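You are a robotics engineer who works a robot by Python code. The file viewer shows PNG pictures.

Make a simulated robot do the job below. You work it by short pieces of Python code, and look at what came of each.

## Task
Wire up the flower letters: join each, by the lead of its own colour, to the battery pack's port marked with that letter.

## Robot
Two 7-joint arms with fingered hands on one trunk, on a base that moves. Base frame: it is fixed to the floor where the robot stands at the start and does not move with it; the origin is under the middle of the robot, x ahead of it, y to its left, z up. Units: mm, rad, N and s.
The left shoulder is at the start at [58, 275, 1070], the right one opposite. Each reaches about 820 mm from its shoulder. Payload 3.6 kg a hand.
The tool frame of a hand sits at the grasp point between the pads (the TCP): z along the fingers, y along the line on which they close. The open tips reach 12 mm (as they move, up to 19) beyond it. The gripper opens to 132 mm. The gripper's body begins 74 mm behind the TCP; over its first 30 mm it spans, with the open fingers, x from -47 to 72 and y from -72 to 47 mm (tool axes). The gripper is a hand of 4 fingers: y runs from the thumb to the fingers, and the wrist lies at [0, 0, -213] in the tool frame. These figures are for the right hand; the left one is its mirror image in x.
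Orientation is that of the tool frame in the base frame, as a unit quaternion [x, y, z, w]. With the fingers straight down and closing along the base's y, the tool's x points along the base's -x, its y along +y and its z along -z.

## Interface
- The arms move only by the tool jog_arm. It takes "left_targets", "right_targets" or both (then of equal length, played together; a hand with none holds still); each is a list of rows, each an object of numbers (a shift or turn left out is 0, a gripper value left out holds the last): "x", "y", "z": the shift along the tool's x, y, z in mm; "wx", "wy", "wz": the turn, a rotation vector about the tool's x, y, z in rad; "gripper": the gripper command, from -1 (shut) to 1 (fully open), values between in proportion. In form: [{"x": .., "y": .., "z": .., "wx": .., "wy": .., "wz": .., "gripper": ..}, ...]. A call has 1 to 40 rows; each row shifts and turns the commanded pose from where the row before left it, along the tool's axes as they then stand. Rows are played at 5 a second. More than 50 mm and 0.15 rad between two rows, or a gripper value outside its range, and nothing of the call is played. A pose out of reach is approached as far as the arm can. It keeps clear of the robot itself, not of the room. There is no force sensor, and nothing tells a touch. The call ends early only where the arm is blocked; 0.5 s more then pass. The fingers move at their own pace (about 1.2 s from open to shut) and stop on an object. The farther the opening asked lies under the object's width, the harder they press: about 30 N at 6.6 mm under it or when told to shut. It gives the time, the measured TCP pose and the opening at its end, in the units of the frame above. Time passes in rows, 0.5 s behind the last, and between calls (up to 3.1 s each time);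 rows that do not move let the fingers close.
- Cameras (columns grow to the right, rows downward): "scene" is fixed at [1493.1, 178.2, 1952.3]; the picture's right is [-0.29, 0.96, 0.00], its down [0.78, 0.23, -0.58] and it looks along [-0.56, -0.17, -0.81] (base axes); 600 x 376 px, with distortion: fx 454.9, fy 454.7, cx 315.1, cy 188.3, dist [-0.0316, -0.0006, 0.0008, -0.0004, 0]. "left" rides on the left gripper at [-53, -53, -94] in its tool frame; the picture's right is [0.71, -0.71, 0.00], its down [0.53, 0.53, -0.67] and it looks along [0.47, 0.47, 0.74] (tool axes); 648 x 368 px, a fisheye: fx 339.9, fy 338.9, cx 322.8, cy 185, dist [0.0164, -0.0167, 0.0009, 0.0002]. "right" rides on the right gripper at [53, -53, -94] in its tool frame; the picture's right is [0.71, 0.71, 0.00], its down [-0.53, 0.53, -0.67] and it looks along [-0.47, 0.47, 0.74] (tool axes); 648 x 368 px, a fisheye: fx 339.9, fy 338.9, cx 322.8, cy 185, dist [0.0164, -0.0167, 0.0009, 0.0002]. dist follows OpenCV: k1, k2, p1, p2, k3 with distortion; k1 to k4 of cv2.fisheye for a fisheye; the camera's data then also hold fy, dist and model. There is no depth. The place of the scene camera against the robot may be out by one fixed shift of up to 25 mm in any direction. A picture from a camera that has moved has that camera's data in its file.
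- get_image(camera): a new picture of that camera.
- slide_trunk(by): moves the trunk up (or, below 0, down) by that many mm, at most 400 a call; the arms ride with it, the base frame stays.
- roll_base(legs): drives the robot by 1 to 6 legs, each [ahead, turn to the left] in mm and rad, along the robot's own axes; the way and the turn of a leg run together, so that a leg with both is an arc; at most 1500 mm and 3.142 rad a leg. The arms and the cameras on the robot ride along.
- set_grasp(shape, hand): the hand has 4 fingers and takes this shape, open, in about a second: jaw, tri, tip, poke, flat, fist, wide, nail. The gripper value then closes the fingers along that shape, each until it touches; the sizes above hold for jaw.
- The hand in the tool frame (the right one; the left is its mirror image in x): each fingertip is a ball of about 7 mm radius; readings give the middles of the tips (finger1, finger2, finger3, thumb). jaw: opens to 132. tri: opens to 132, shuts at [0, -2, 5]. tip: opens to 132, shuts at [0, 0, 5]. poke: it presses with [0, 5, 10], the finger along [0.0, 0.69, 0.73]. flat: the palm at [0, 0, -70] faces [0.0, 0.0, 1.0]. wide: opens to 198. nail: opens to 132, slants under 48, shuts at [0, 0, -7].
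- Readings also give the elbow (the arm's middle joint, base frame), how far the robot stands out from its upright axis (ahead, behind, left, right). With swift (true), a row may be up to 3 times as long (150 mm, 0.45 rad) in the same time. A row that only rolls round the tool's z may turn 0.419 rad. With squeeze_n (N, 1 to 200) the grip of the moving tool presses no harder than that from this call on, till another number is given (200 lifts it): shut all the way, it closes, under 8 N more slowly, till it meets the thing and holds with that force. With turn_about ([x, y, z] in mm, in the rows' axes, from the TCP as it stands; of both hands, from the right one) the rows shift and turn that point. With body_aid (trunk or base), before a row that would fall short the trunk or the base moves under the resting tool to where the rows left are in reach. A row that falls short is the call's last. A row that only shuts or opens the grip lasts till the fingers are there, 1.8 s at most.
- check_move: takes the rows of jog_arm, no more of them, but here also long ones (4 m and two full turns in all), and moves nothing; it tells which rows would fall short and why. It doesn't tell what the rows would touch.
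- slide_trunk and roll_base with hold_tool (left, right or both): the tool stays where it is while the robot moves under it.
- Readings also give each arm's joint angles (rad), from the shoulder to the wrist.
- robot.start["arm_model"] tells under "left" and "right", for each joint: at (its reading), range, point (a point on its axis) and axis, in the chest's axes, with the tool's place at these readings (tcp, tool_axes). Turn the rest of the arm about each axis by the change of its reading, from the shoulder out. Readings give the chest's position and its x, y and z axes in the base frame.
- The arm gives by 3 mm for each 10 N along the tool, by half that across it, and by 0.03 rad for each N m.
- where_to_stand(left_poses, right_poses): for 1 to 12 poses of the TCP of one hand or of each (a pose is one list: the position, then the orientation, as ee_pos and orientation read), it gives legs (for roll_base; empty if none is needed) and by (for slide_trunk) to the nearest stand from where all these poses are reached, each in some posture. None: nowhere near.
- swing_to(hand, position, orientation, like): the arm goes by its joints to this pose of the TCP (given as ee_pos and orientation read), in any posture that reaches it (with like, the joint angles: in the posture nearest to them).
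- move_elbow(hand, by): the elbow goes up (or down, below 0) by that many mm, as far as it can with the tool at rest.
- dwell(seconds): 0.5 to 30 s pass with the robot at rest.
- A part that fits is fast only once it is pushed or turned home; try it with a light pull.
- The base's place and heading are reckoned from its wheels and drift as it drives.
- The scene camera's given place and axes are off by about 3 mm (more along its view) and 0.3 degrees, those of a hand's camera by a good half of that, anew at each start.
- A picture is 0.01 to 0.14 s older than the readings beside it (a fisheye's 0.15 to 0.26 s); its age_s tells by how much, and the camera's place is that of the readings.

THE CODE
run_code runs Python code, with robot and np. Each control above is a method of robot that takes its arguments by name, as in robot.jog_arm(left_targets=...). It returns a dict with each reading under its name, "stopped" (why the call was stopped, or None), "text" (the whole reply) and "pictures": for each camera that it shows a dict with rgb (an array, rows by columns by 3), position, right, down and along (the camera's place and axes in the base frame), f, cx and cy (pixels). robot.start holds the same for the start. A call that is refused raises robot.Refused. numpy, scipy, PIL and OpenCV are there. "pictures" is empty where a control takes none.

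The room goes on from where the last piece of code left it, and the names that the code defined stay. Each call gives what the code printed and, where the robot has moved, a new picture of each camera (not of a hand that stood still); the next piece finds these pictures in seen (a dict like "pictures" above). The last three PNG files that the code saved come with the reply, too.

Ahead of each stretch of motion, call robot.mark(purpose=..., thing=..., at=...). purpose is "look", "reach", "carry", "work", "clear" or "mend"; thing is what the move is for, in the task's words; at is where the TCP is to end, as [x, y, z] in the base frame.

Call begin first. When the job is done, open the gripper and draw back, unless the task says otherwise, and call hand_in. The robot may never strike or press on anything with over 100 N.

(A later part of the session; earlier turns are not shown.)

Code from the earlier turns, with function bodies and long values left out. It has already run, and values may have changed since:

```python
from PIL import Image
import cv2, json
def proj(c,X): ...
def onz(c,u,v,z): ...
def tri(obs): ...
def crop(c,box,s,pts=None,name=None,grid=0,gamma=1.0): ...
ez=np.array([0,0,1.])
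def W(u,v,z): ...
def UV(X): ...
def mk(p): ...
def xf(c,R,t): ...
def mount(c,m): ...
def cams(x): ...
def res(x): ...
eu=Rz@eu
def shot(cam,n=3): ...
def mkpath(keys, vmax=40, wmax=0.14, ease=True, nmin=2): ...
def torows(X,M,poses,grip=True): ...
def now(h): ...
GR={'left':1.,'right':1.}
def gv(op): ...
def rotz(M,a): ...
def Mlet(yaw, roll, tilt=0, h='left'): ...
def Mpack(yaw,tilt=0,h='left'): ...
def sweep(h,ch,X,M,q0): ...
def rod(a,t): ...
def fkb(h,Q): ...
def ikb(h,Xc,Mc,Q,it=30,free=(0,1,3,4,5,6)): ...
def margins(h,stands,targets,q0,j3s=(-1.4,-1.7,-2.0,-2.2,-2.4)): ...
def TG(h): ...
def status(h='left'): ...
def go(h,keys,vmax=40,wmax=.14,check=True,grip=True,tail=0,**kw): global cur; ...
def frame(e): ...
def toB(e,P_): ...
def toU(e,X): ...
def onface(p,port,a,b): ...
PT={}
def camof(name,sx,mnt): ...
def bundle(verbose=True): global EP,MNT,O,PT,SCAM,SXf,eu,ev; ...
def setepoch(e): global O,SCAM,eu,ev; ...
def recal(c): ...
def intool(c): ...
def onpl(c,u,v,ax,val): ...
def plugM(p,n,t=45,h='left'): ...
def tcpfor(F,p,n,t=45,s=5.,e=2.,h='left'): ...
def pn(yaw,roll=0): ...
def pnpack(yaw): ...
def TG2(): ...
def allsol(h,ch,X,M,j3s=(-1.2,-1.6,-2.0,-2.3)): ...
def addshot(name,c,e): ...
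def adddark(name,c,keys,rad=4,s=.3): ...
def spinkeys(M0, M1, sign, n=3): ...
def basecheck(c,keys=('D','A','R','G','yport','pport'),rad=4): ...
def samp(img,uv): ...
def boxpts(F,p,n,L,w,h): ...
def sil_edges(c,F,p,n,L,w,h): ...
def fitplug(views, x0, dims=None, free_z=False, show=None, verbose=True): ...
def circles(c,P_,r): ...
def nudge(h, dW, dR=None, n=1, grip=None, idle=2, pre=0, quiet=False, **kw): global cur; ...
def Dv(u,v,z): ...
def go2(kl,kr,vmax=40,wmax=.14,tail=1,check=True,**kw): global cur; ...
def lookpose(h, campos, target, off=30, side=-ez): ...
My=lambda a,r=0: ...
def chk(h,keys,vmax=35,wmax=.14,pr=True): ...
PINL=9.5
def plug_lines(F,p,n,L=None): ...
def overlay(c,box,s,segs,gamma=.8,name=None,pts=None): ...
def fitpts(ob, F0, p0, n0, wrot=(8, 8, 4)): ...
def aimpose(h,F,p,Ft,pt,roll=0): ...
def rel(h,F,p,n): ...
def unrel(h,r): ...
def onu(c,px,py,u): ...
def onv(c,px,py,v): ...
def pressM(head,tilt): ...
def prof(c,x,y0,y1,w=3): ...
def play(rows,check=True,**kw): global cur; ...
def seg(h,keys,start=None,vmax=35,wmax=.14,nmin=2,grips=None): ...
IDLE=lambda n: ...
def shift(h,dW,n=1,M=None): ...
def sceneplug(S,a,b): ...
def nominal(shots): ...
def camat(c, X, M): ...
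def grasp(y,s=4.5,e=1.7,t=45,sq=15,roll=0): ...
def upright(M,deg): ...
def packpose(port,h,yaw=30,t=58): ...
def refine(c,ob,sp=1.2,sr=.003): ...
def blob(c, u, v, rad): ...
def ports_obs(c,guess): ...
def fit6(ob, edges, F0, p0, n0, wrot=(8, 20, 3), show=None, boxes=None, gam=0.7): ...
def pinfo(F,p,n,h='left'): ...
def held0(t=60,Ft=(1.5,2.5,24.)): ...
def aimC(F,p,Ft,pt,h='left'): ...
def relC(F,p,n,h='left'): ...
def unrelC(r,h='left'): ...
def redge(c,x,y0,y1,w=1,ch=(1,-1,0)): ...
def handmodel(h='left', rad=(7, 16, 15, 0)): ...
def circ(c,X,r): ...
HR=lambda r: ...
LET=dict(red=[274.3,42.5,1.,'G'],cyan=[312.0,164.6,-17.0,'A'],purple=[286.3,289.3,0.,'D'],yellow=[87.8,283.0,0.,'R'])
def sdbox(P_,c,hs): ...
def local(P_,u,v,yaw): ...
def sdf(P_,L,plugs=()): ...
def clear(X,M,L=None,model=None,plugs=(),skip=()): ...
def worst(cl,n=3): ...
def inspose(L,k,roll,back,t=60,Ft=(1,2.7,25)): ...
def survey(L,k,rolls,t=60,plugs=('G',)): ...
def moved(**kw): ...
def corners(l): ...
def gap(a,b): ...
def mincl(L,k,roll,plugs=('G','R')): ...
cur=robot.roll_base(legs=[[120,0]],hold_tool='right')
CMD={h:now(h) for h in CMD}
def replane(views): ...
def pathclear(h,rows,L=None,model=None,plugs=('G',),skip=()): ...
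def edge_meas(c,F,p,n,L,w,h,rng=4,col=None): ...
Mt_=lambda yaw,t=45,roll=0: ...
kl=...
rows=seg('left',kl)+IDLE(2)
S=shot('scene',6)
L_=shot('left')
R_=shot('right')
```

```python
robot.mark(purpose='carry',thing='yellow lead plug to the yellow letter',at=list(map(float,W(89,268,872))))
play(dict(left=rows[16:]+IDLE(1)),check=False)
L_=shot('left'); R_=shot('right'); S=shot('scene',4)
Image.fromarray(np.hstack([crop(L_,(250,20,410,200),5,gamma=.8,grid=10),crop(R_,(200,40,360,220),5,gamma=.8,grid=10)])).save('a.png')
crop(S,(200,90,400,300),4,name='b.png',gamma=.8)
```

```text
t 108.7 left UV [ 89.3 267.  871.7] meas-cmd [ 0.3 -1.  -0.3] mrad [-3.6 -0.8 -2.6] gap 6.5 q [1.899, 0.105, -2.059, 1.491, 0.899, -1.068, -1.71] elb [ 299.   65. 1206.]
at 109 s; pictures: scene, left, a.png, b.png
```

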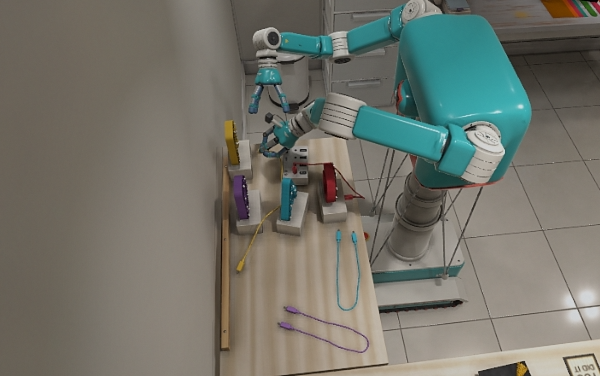

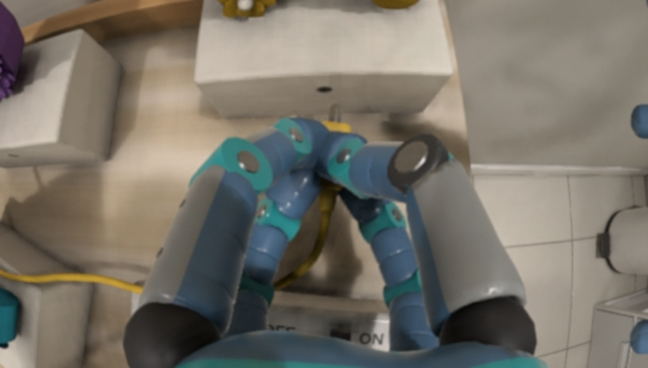

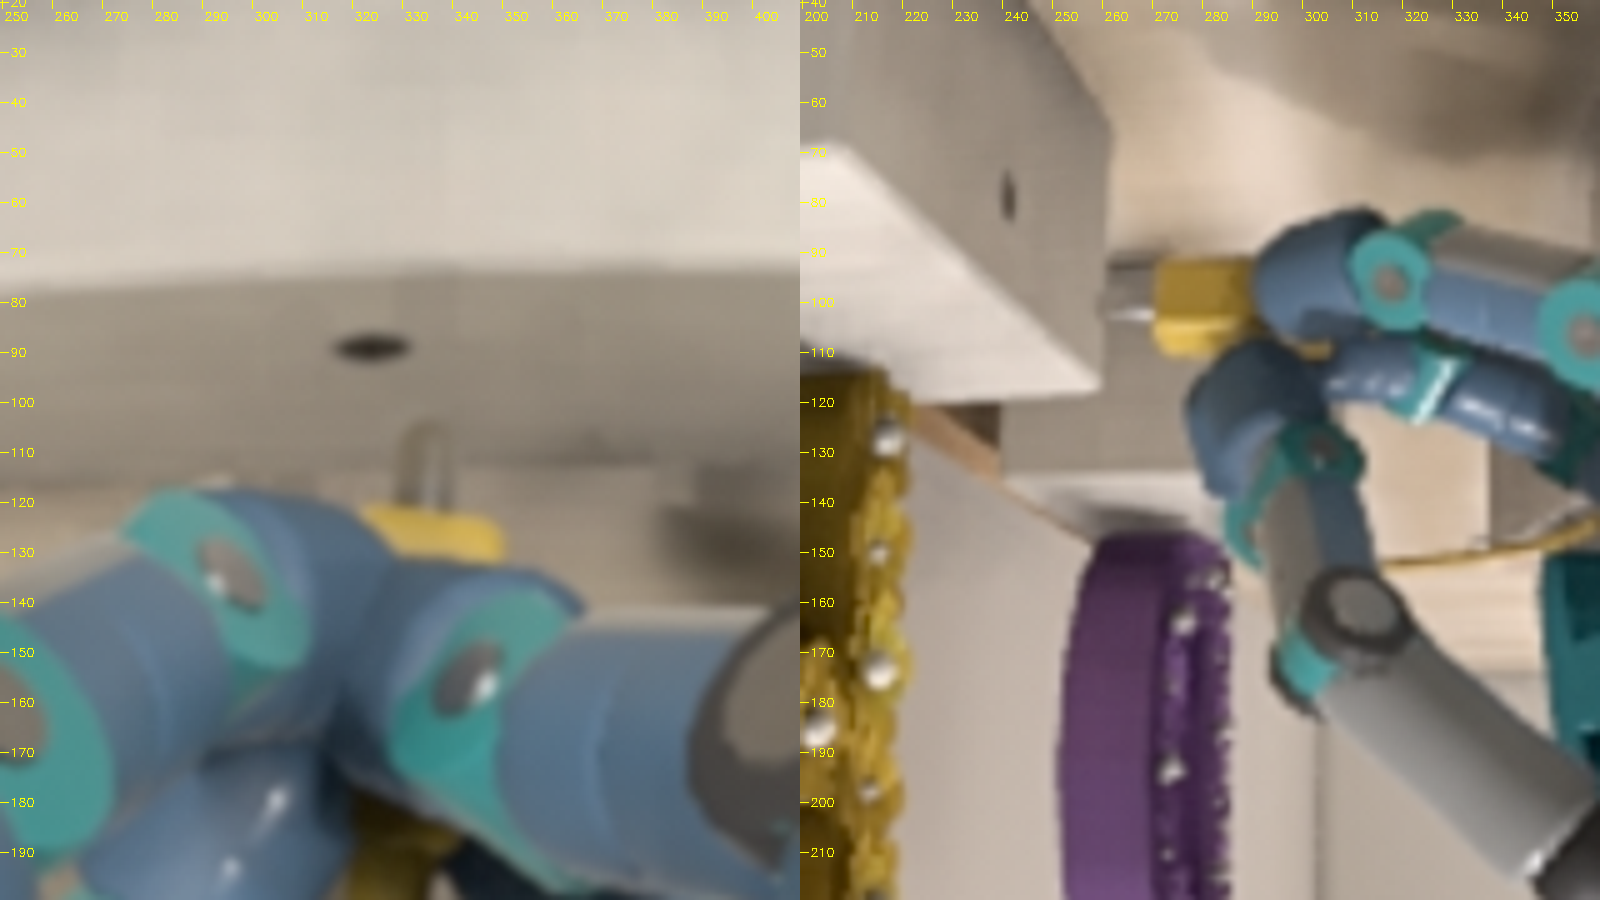

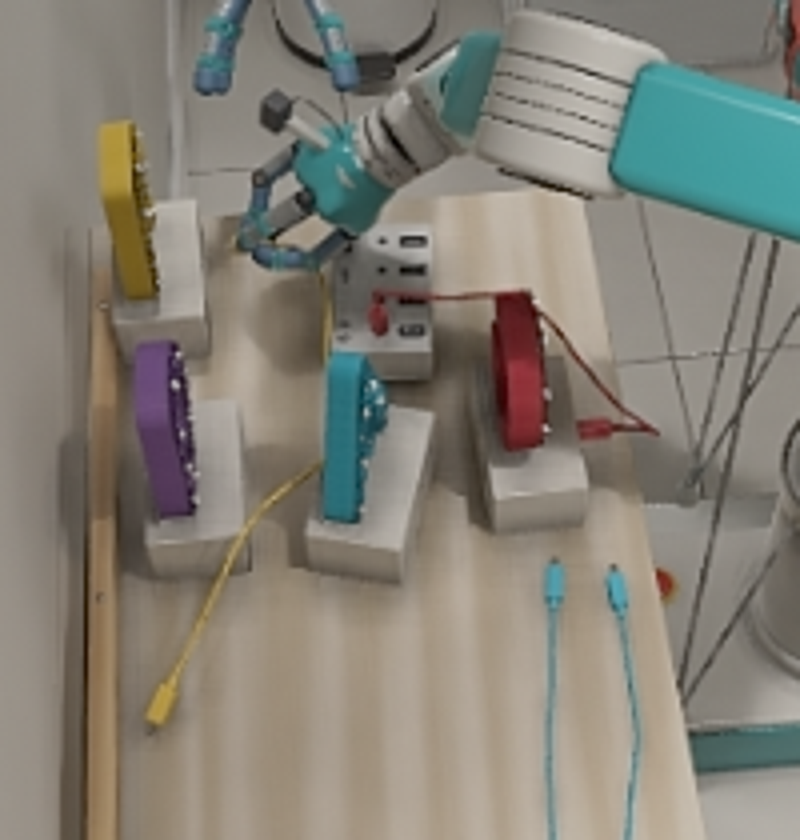

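```python
L_=shot('left',5); R_=shot('right',5)
Lc=camat(L_,*CMD['left']); Rc=camat(R_,*CMD['right'])
Rc=refine(Rc,ports_obs(Rc,{'A':(420,87,5),'D':(432,73.5,5),'R':(410,98,4)}))
hl=blob(Lc,324,89,9); hr=blob(Rc,241,78.5,6); print(hl,hr)
Ph=tri([(Lc,*hl),(Rc,*hr)]); print(Ph); 
Ph=Ph[0] if isinstance(Ph,tuple) else Ph
print(UV(Ph))
Image.fromarray(np.hstack([crop(L_,(305,90,365,150),13,gamma=.9,grid=5),crop(R_,(250,75,310,135),13,gamma=.8,grid=5)])).save('a.png')
for x in (272,276,280,284,288): print(x,redge(Rc,x,87,96),redge(Rc,x,105,115))
for (x,y) in [(196,81),(451,73),(260,77),(400,73)]: print(UV(onz(Lc,x,y,852.7)))
```

```text
refine [-0.5  0.6  0.5] [-0.9 -0.7  0.1] res px [-0.2  0.1  0.   0.   0.1 -0.1]
[324.   89.2] [241.2  79.3]
(array([ 672.7, -276.5,  838.1]), [0.1, 0.1])
[ 89.9 312.  838.1]
272 92.14 109.68
276 90.98 110.82
280 91.49 111.51
284 92.1 110.08
288 91.23 107.86
[148.4 311.4 852.7]
[ 31.3 316.3 852.7]
[118.2 311.8 852.7]
[ 56.  314.4 852.7]
at 109 s; pictures: a.png
```

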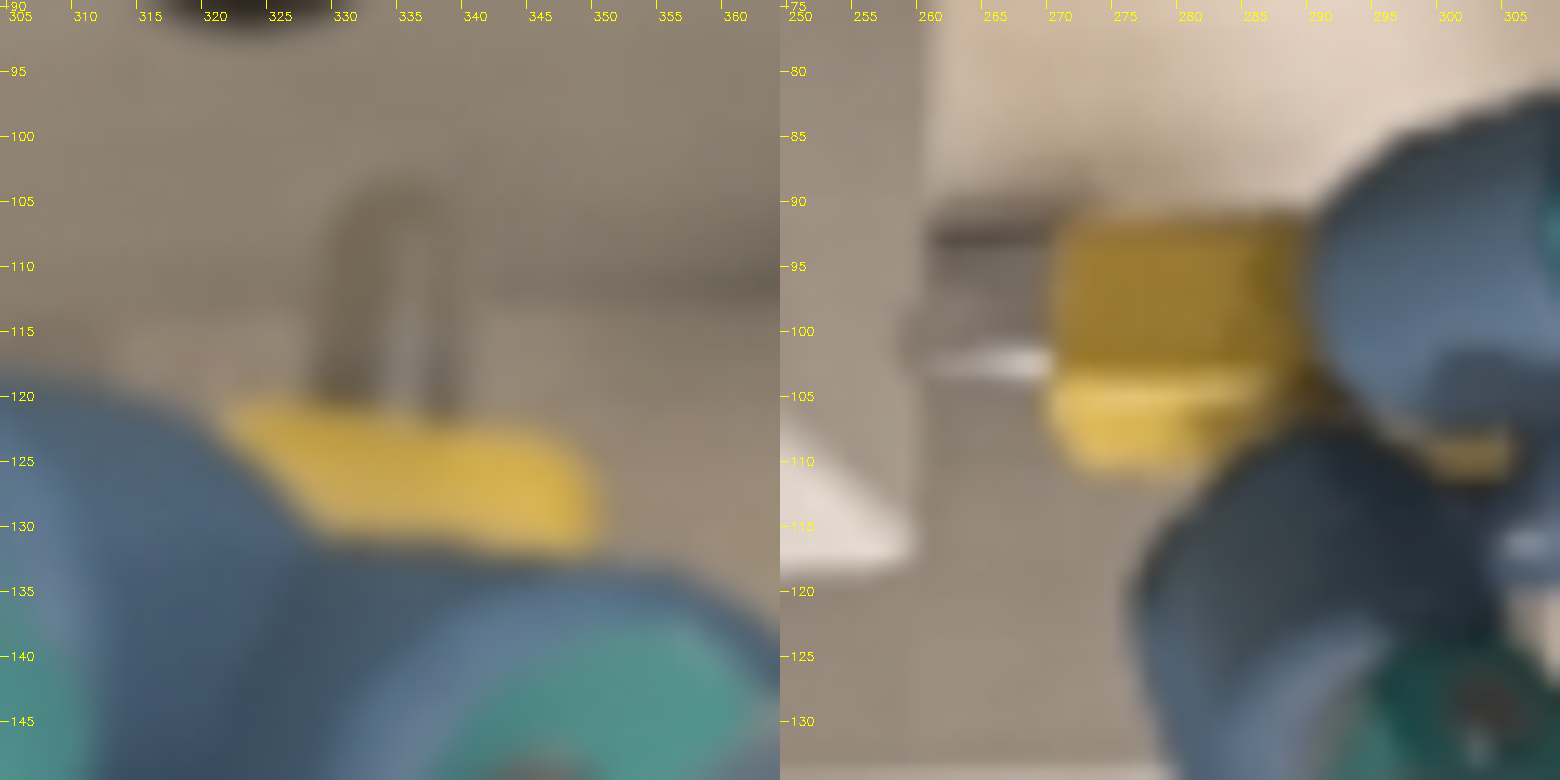

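```python
ob=[(Lc,(PINL,0,0),334.5,105.5,.7),(Lc,(0,0,5.5),335.8,122.2,.6),(Lc,(0,-5.8,5.5),350.5,123.5,1.),(Rc,(PINL+.5,0,0),258.7,101,.7),(Rc,(0,-5.8,5.4),270,103.7,.7),(Rc,(0,-5.8,-5.4),270.5,91.3,.7)]
ed=[(Rc,276,91.0,.4),(Rc,288,90.7,.4),(Rc,276,110.8,.5),(Rc,280,111.0,.5)]
F,p,n=fit6(ob,ed,*held0(50),show=[Lc,Rc]); pinfo(F,p,n)
```

```text
res [-0.2 -0.5  0.1  0.2  0.2 -0.2 -0.1  0.2 -0.   1.6  0.8 -0.5 -0.   0.4 -0.6 -1.   1.8  0.1 -0.2] sd [0.2 0.2 0.2 1.8 1.2 1.7]
F [ 85.9 286.3 858.2] tip [ 85.7 295.8 858. ] dir [ -2.  100.   -2.4] | in hand t 51.4 yaw -1.2 F tool [ 1.3 -3.1 22.9]
at 109 s; pictures: a.png
```

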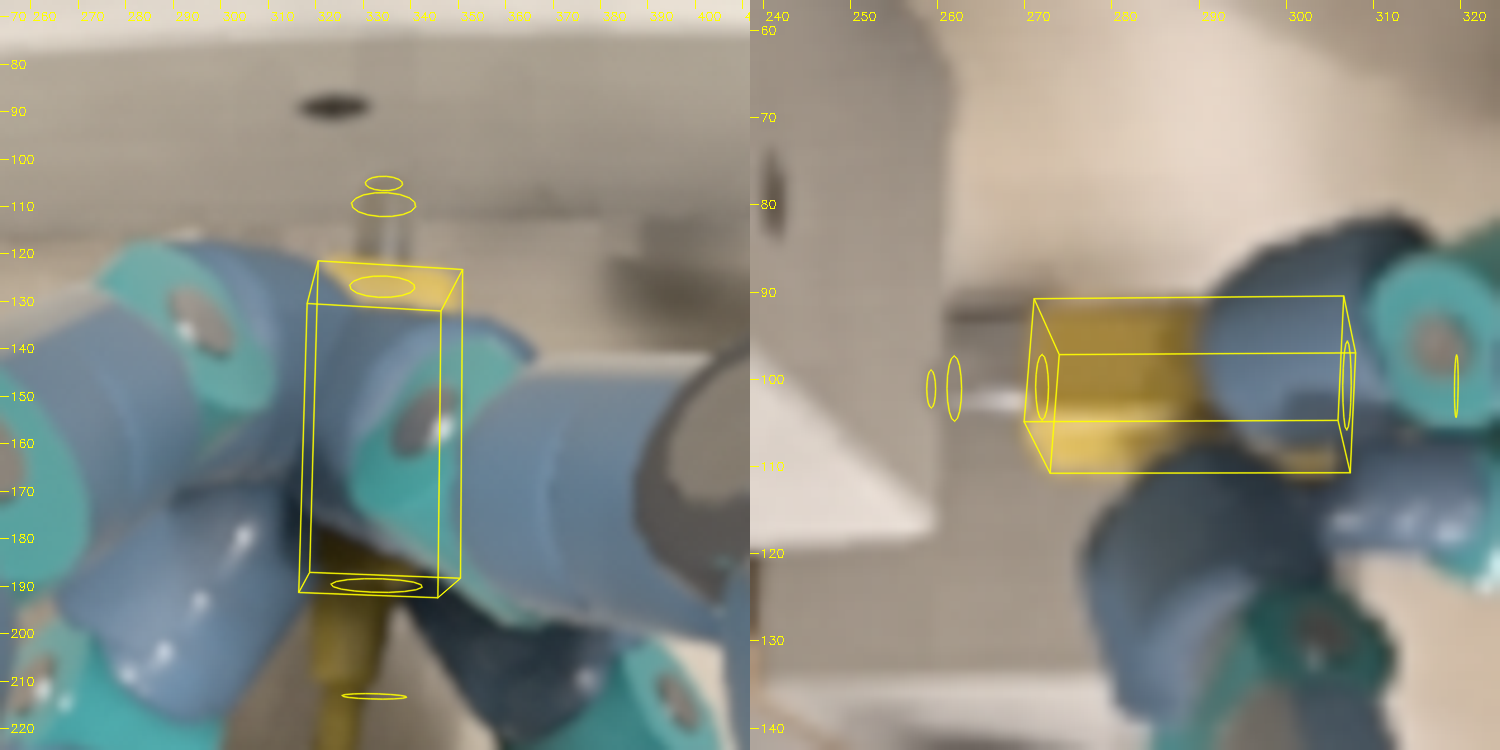

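```python
ob2=ob+[(Lc,(-34,0,0),324.8,211,.8)]
F,p,n=fit6(ob2,ed,*held0(50),show=[Lc,Rc]); pinfo(F,p,n)
LET['yellow'][:3]=[89.9,312.3,1.5]
pt=pn(1.5)[0]; port=Ph.copy()
Xa,Ma=aimC(F,p,port-(PINL+1+4)*pt,pt); print(UV(Xa),worst(clear(Xa,Ma,plugs=('G',))))
Xb,Mb=aimC(F,p,port,pt); print(UV(Xb),worst(clear(Xb,Mb,plugs=('G',))))
```

```text
res [ 0.9 -1.1 -0.8 -0.1 -0.5  0.6 -0.7 -0.1  0.6  1.1  1.2 -0.7  0.6  0.  -0.2  0.6 -0.4 -0.7  2.3  0.  -0.6] sd [0.2 0.1 0.2 1.7 1.2 0.5]
F [ 86.2 286.6 858.1] tip [ 85.4 296.  858. ] dir [-8.9 99.6 -1.3] | in hand t 50.8 yaw -5.1 F tool [ 1.1 -2.9 23.2]
[ 90.1 278.6 851.8] [(10.8, 'pack', 27), (18.2, 'yellow plinth', 0), (23.3, 'switch', 29)]
[ 90.5 293.1 851.8] [(3.7, 'yellow plinth', 0), (22.4, 'pack', 29), (30.0, 'switch', 32)]
at 109 s; pictures: a.png
```

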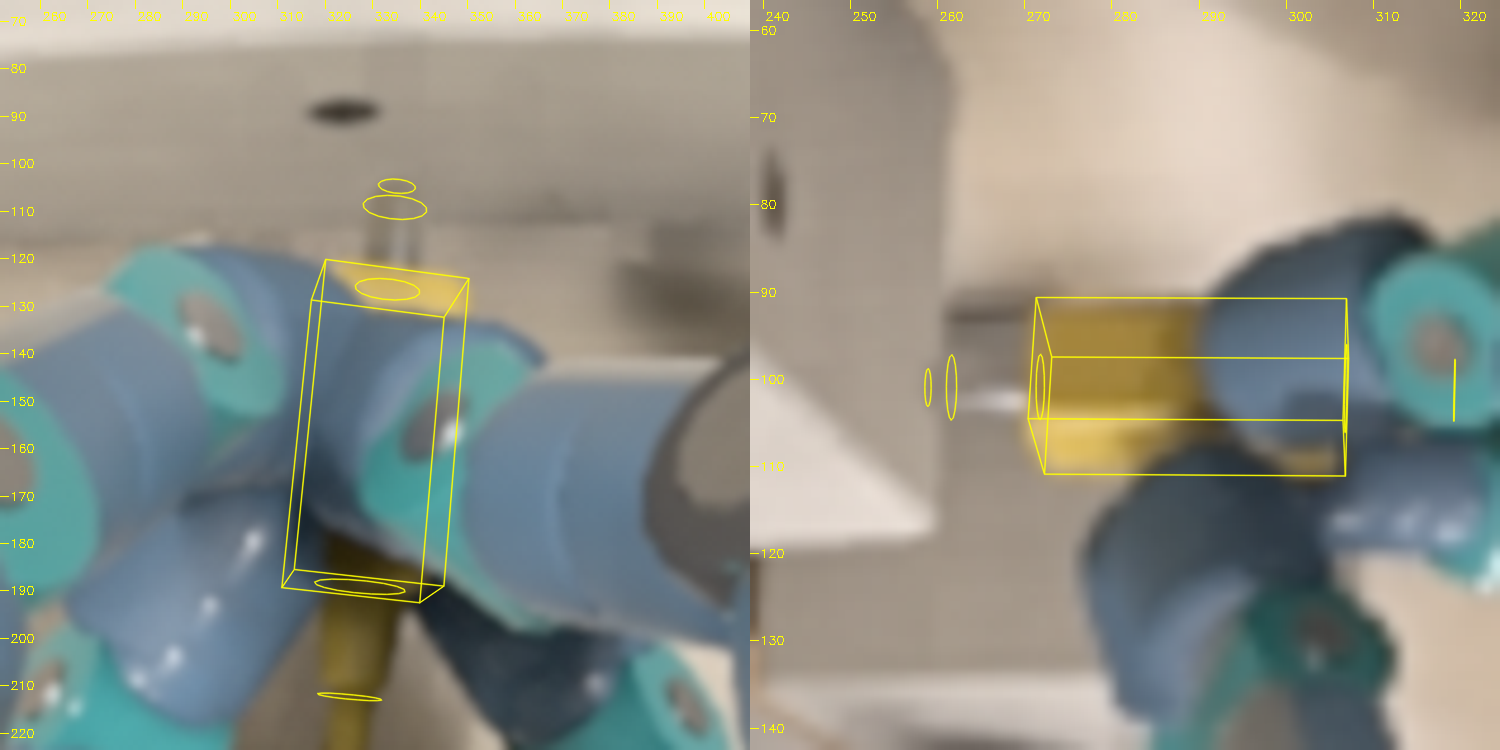

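```python
RELy=relC(F,p,n)
pt=pn(1.0)[0]
Xa,Ma=aimC(F,p,port-(PINL+1+3.5)*pt,pt)
robot.mark(purpose='carry',thing='yellow lead plug to the yellow letter',at=list(map(float,Xa)))
play(dict(left=seg('left',[(Xa,Ma)],vmax=10,wmax=.06)+IDLE(2)))
L_=shot('left',4); R_=shot('right',4)
Lc=camat(L_,*CMD['left']); Rc=camat(R_,*CMD['right'])
Rc=refine(Rc,ports_obs(Rc,{'A':(420,87,5),'D':(432,73.5,5)}))
F,p,n=unrelC(RELy)
def two(Lc,Rc,F,p,n,pts=None,r=24,gam=.8,name='a.png'):
    ims=[]
    for c in (Lc,Rc):
        q=proj(c,F+2*p)[0].astype(int); rr=int(r*340/np.linalg.norm(F-c['position'])); box=(q[0]-rr,q[1]-rr,q[0]+rr,q[1]+rr)
        ims.append(np.vstack([cv2.resize(overlay(c,box,650/(2*rr),plug_lines(F,p,n),gam,pts=None if pts is None else proj(c,pts)),(650,650)),cv2.resize(crop(c,box,650/(2*rr),grid=5,gamma=gam),(650,650))]))
    Image.fromarray(np.hstack(ims)).save(name)
two(Lc,Rc,F,p,n,np.array([port]))
```

```text
t 110.4 left UV [ 89.4 279.9 851.1] meas-cmd [-1.   0.9 -0.7] mrad [2.1 2.8 3.9] gap 7.2 q [1.834, 0.031, -2.066, 1.344, 0.951, -1.114, -1.712] elb [ 285.   64. 1180.]
refine [-0.5  0.5  0.2] [-1.  -0.9 -0. ] res px [-0.   0.1  0.  -0.1]
at 111 s; pictures: scene, left, a.png
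```

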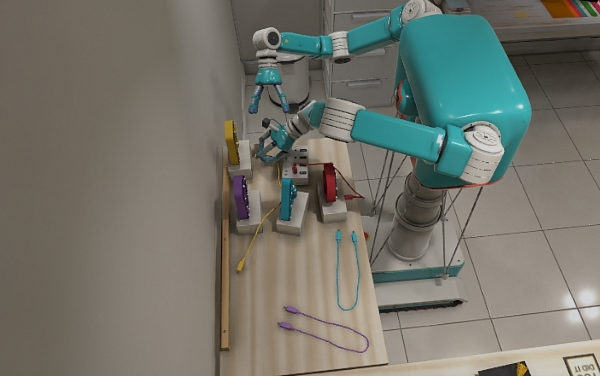

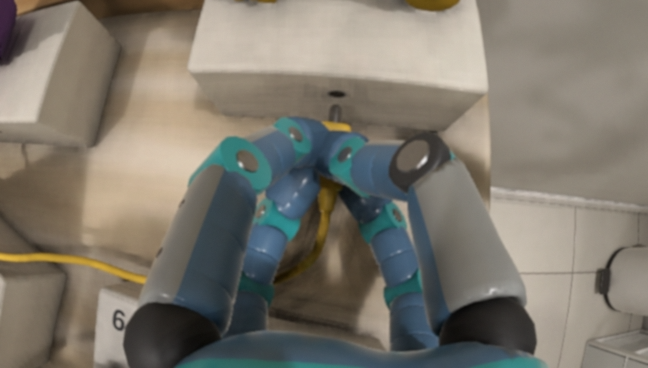

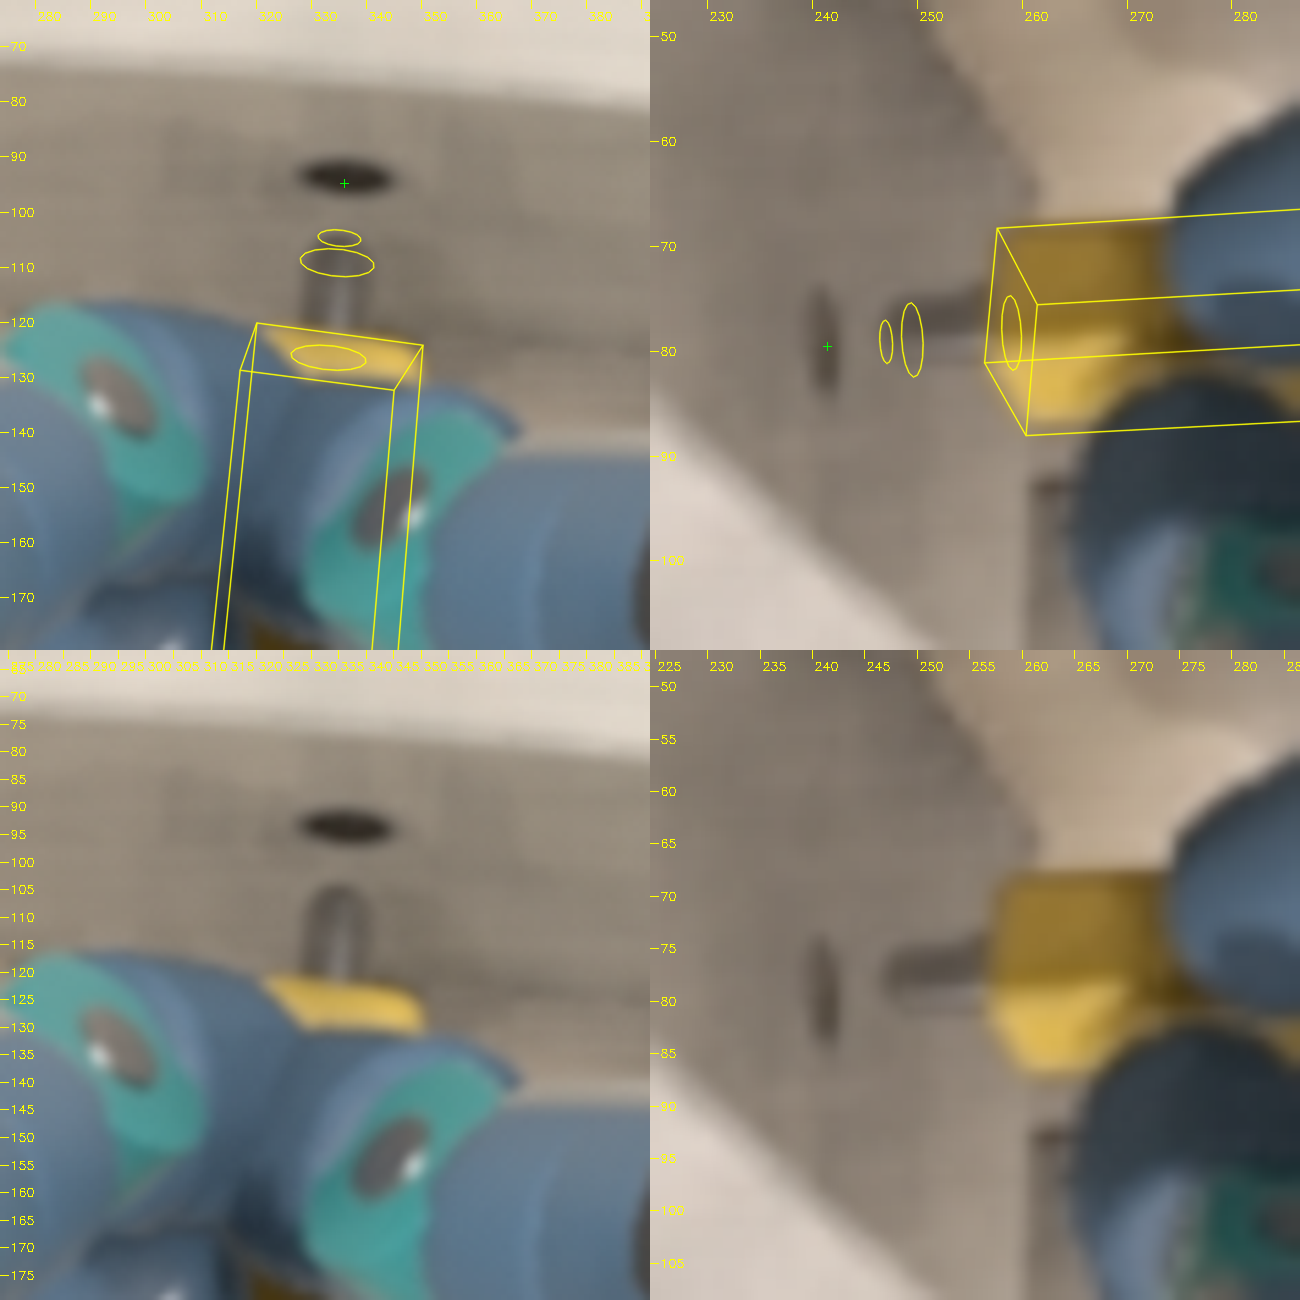

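```python
robot.mark(purpose='work',thing='push the yellow plug into the yellow letter',at=list(map(float,CMD['left'][0]+14.5*pt)))
play(dict(left=shift('left',3*pt+.4*ez-.2*eu)+shift('left',12*pt,4)+shift('left',5*pt,3)+IDLE(2)))
L_=shot('left',4); R_=shot('right',4)
Lc=camat(L_,*now('left')); Rc=camat(R_,*CMD['right'])
Rc=refine(Rc,ports_obs(Rc,{'A':(420,87,5),'D':(432,73.5,5)}))
two(Lc,Rc,port,pt,ez,np.array([port]))
```

```text
t 113.1 left UV [ 90.  294.5 851. ] meas-cmd [-0.6 -4.6 -1.2] mrad [ 4.4  5.4 -0.8] gap 7.5 q [1.815, 0.03, -2.065, 1.271, 0.969, -1.075, -1.775] elb [ 286.   66. 1172.]
refine [0.2 0.9 0.1] [-1.4 -0.2  0.6] res px [-0.1  0.   0.1  0. ]
at 113 s; pictures: scene, left, a.png
```

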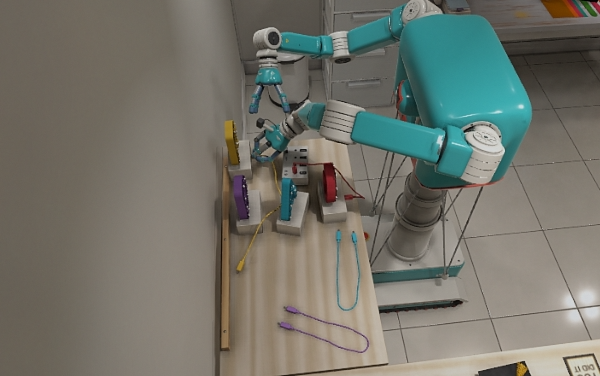

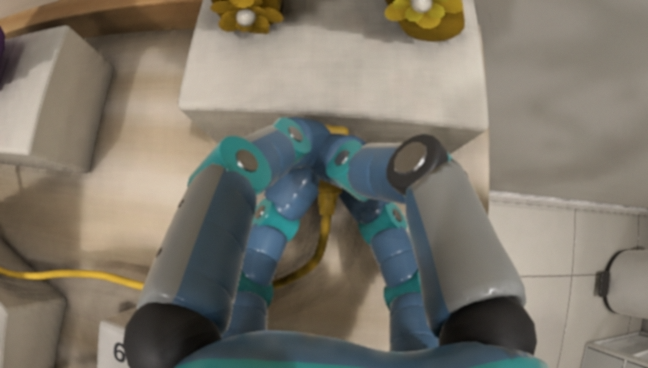

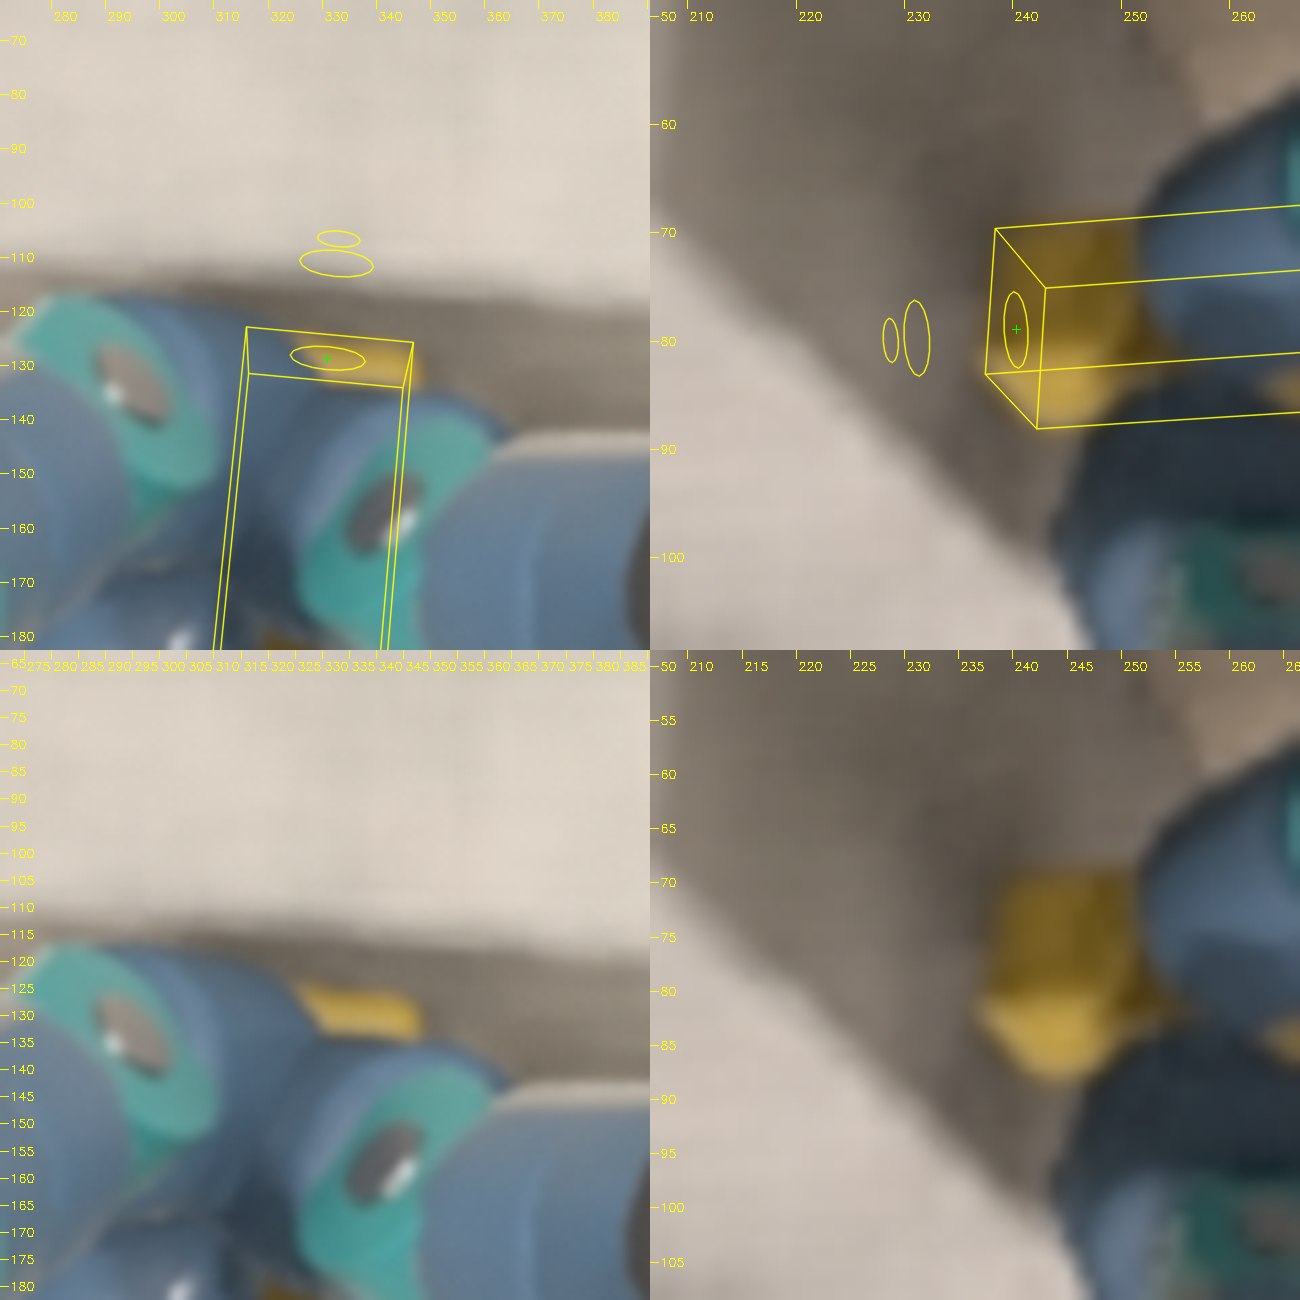

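```python
for x in (208,216,224,232,240):
    y0=int(68+(x-207)*.91); y=redge(Rc,x,y0-6,y0+6,0,(1,1,1)); print(x,y,UV(onz(Rc,x,y,852.7)))
for x in (200,250,300,370,420,470):
    y0=int(106+(x-180)*.075); y=redge(Lc,x,y0-7,y0+7,1,(1,1,1)); print(x,y,UV(onz(Lc,x,y,852.7)))
print(UV(onz(Lc,337,126.3,838.1+5.5)))
crop(R_,(200,50,290,130),12,name='a.png',gamma=.8,grid=10)
```

```text
208 69.51 [ 33.2 314.6 852.7]
216 78.59 [ 49.2 315.4 852.7]
224 84.59 [ 61.4 314.2 852.7]
232 91.69 [ 77.2 313.6 852.7]
240 99.61 [ 96.9 313.5 852.7]
200 108.91 [139.2 310.5 852.7]
250 110.75 [119.7 311.2 852.7]
300 111.44 [101.5 312.5 852.7]
370 117.66 [ 76.4 313.1 852.7]
420 123.26 [ 57.8 313.5 852.7]
470 128.42 [ 37.8 314.6 852.7]
[ 87.7 311.4 843.6]
at 113 s; pictures: a.png
```

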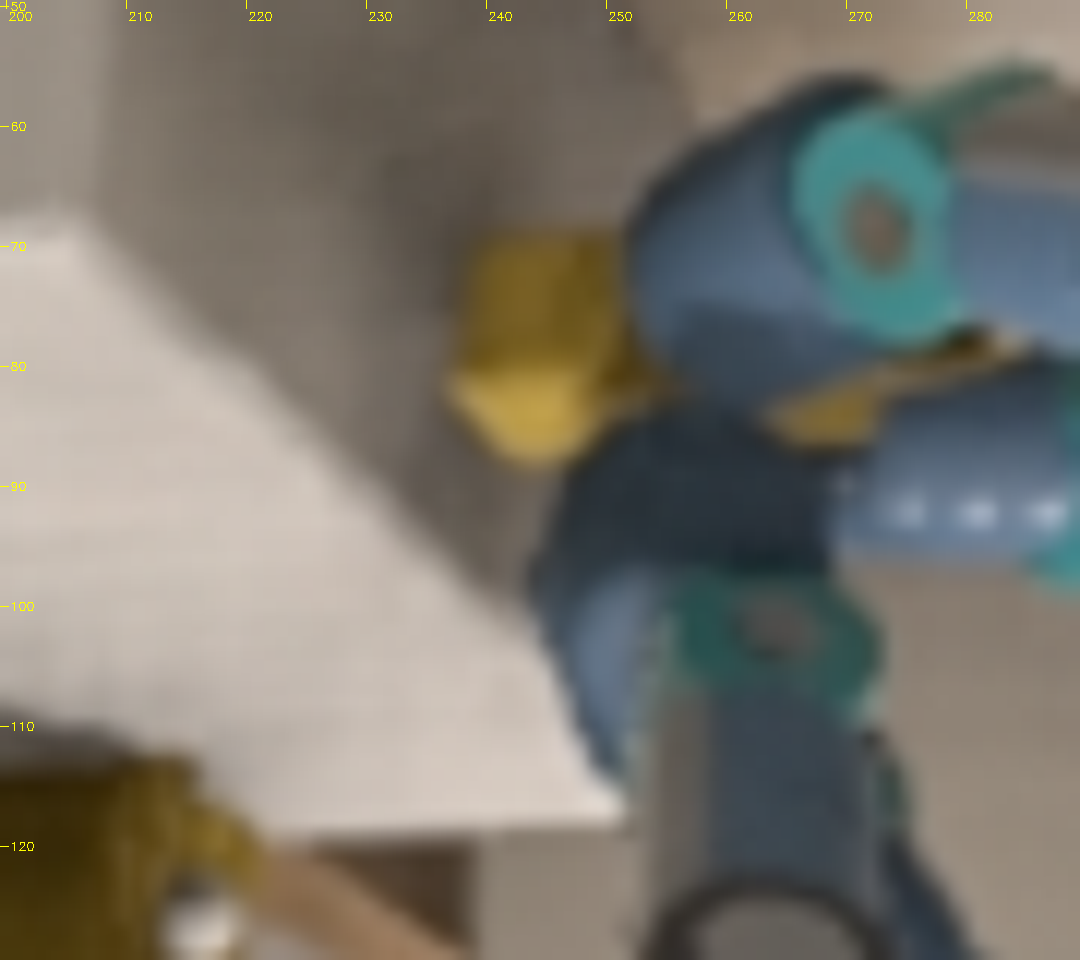

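```python
R0=R_; L0=L_
play(dict(left=shift('left',2.5*pt,2)+IDLE(2)))
L_=shot('left',4); R_=shot('right',4)
Lc=camat(L_,*now('left'))
def xedge(c,y,x0,x1,w=1,ch=(1,0,-1)):
    g=c['rgb'][y-w:y+w+1,x0:x1].astype(float).mean(0)@np.array(ch); d=np.abs(np.gradient(g)); m=np.argmax(d); s=slice(max(m-3,0),m+4); return round(float(x0+(d[s]@np.arange(len(d))[s])/d[s].sum()),2)
for c in (R0,R_): print([xedge(c,y,230,246) for y in (73,77,82)],[redge(c,x,int(68+(x-207)*.91)-6,int(68+(x-207)*.91)+6,0,(1,1,1)) for x in (216,224,232)])
for c in (L0,L_): print(redge(c,337,119,131,2,(1,0,-1)),redge(c,337,108,122,2,(1,1,1)))
Image.fromarray(np.vstack([np.hstack([crop(c,(220,60,270,100),14,gamma=.7) for c in (R0,R_)]),np.hstack([crop(c,(310,105,360,145),14,gamma=.7) for c in (L0,L_)])])).save('a.png')
```

```text
t 114.0 left UV [ 89.7 294.9 850.8] meas-cmd [-0.9 -6.7 -1.4] mrad [5.6 1.6 1.1] gap 7.5 q [1.813, 0.028, -2.065, 1.264, 0.97, -1.072, -1.782] elb [ 285.   65. 1175.]
[238.98, 238.25, 237.95] [78.59, 84.59, 91.69]
[237.98, 237.5, 237.52] [78.37, 84.55, 93.04]
125.84 115.4
126.66 116.06
at 114 s; pictures: scene, a.png
```

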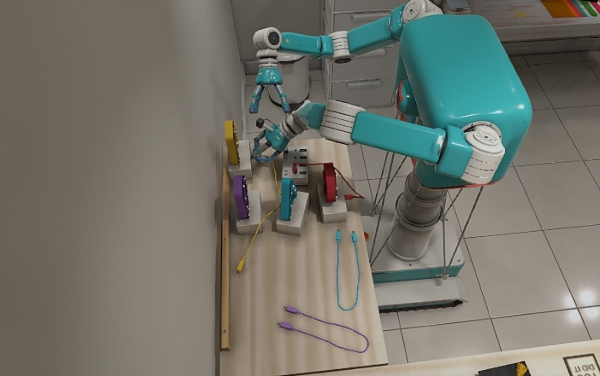

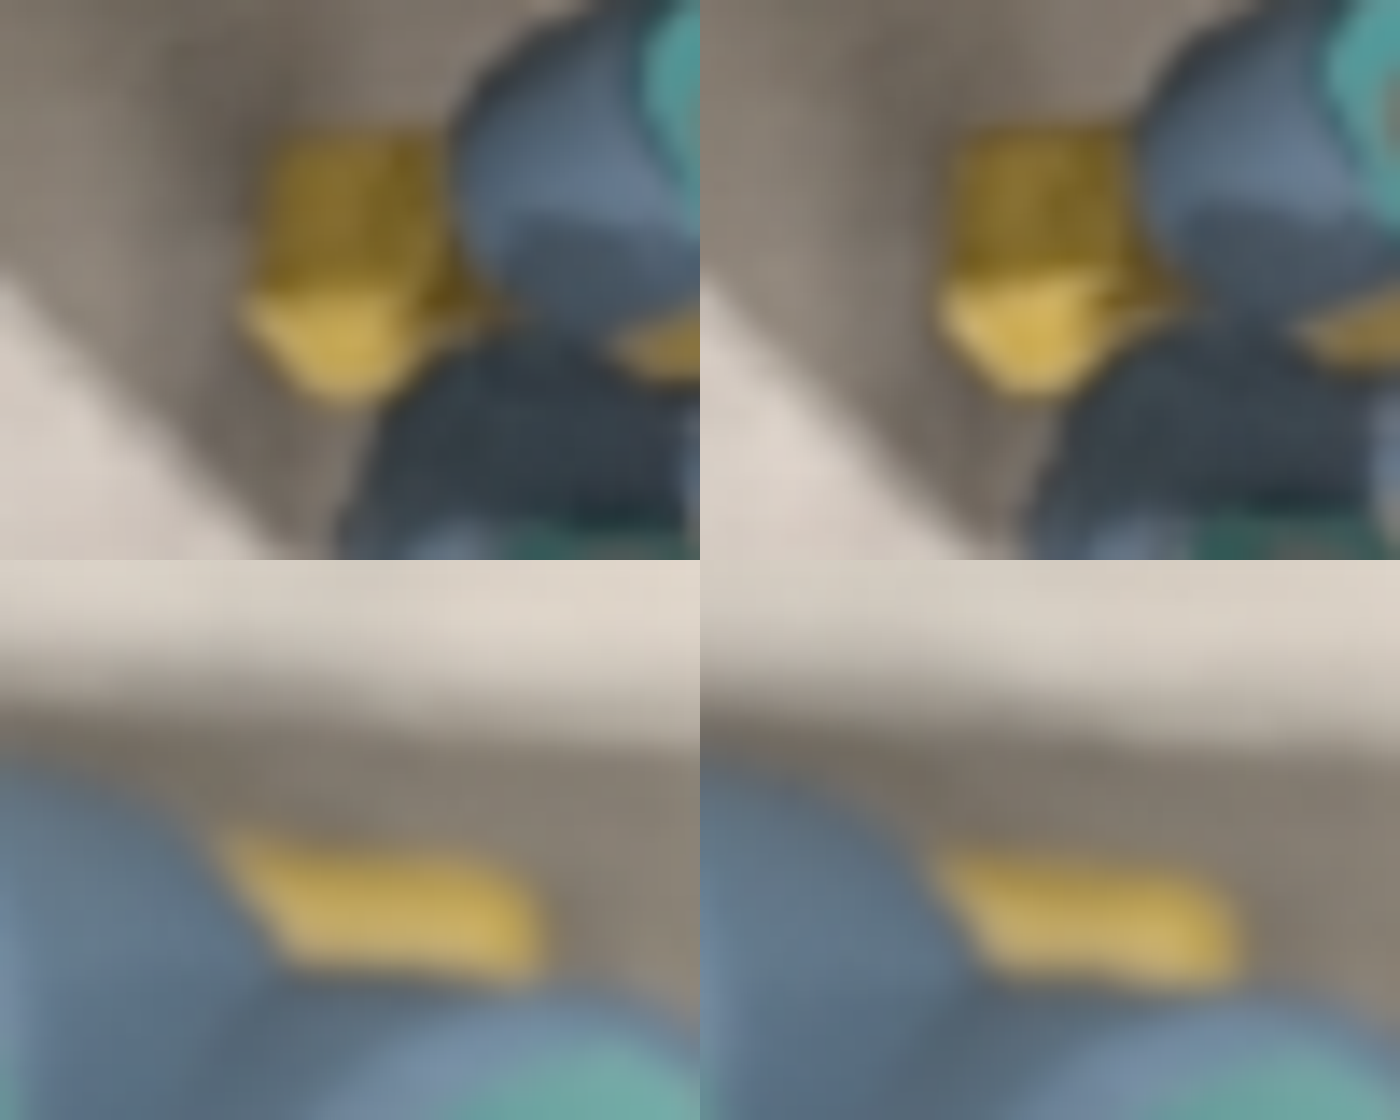

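```python
robot.mark(purpose='work',thing='light pull on the yellow plug in the yellow letter',at=list(map(float,CMD['left'][0]-10*pt)))
play(dict(left=shift('left',-10*pt,4)+IDLE(2)))
L_=shot('left',4); R_=shot('right',4); S=shot('scene',6)
for c in (R_,): print([xedge(c,y,230,246) for y in (73,77,82)],[redge(c,x,int(68+(x-207)*.91)-6,int(68+(x-207)*.91)+6,0,(1,1,1)) for x in (216,224,232)])
for c in (L_,): print(redge(c,337,115,128,2,(1,0,-1)),redge(c,337,104,118,2,(1,1,1)))
Image.fromarray(np.hstack([crop(R_,(220,60,270,100),14,gamma=.7),crop(L_,(310,105,360,145),14,gamma=.7)])).save('a.png')
crop(S,(215,200,295,290),12,name='b.png',grid=5,gamma=.8)
```

```text
t 115.5 left UV [ 91.2 294.  851.4] meas-cmd [ 0.8  2.4 -0.8] mrad [-2.4  1.   3.3] gap 7.1 q [1.819, 0.033, -2.066, 1.292, 0.953, -1.089, -1.752] elb [ 286.   66. 1175.]
[240.51, 240.24, 239.96] [78.24, 82.83, 90.55]
122.75 110.45
at 116 s; pictures: scene, a.png, b.png
```

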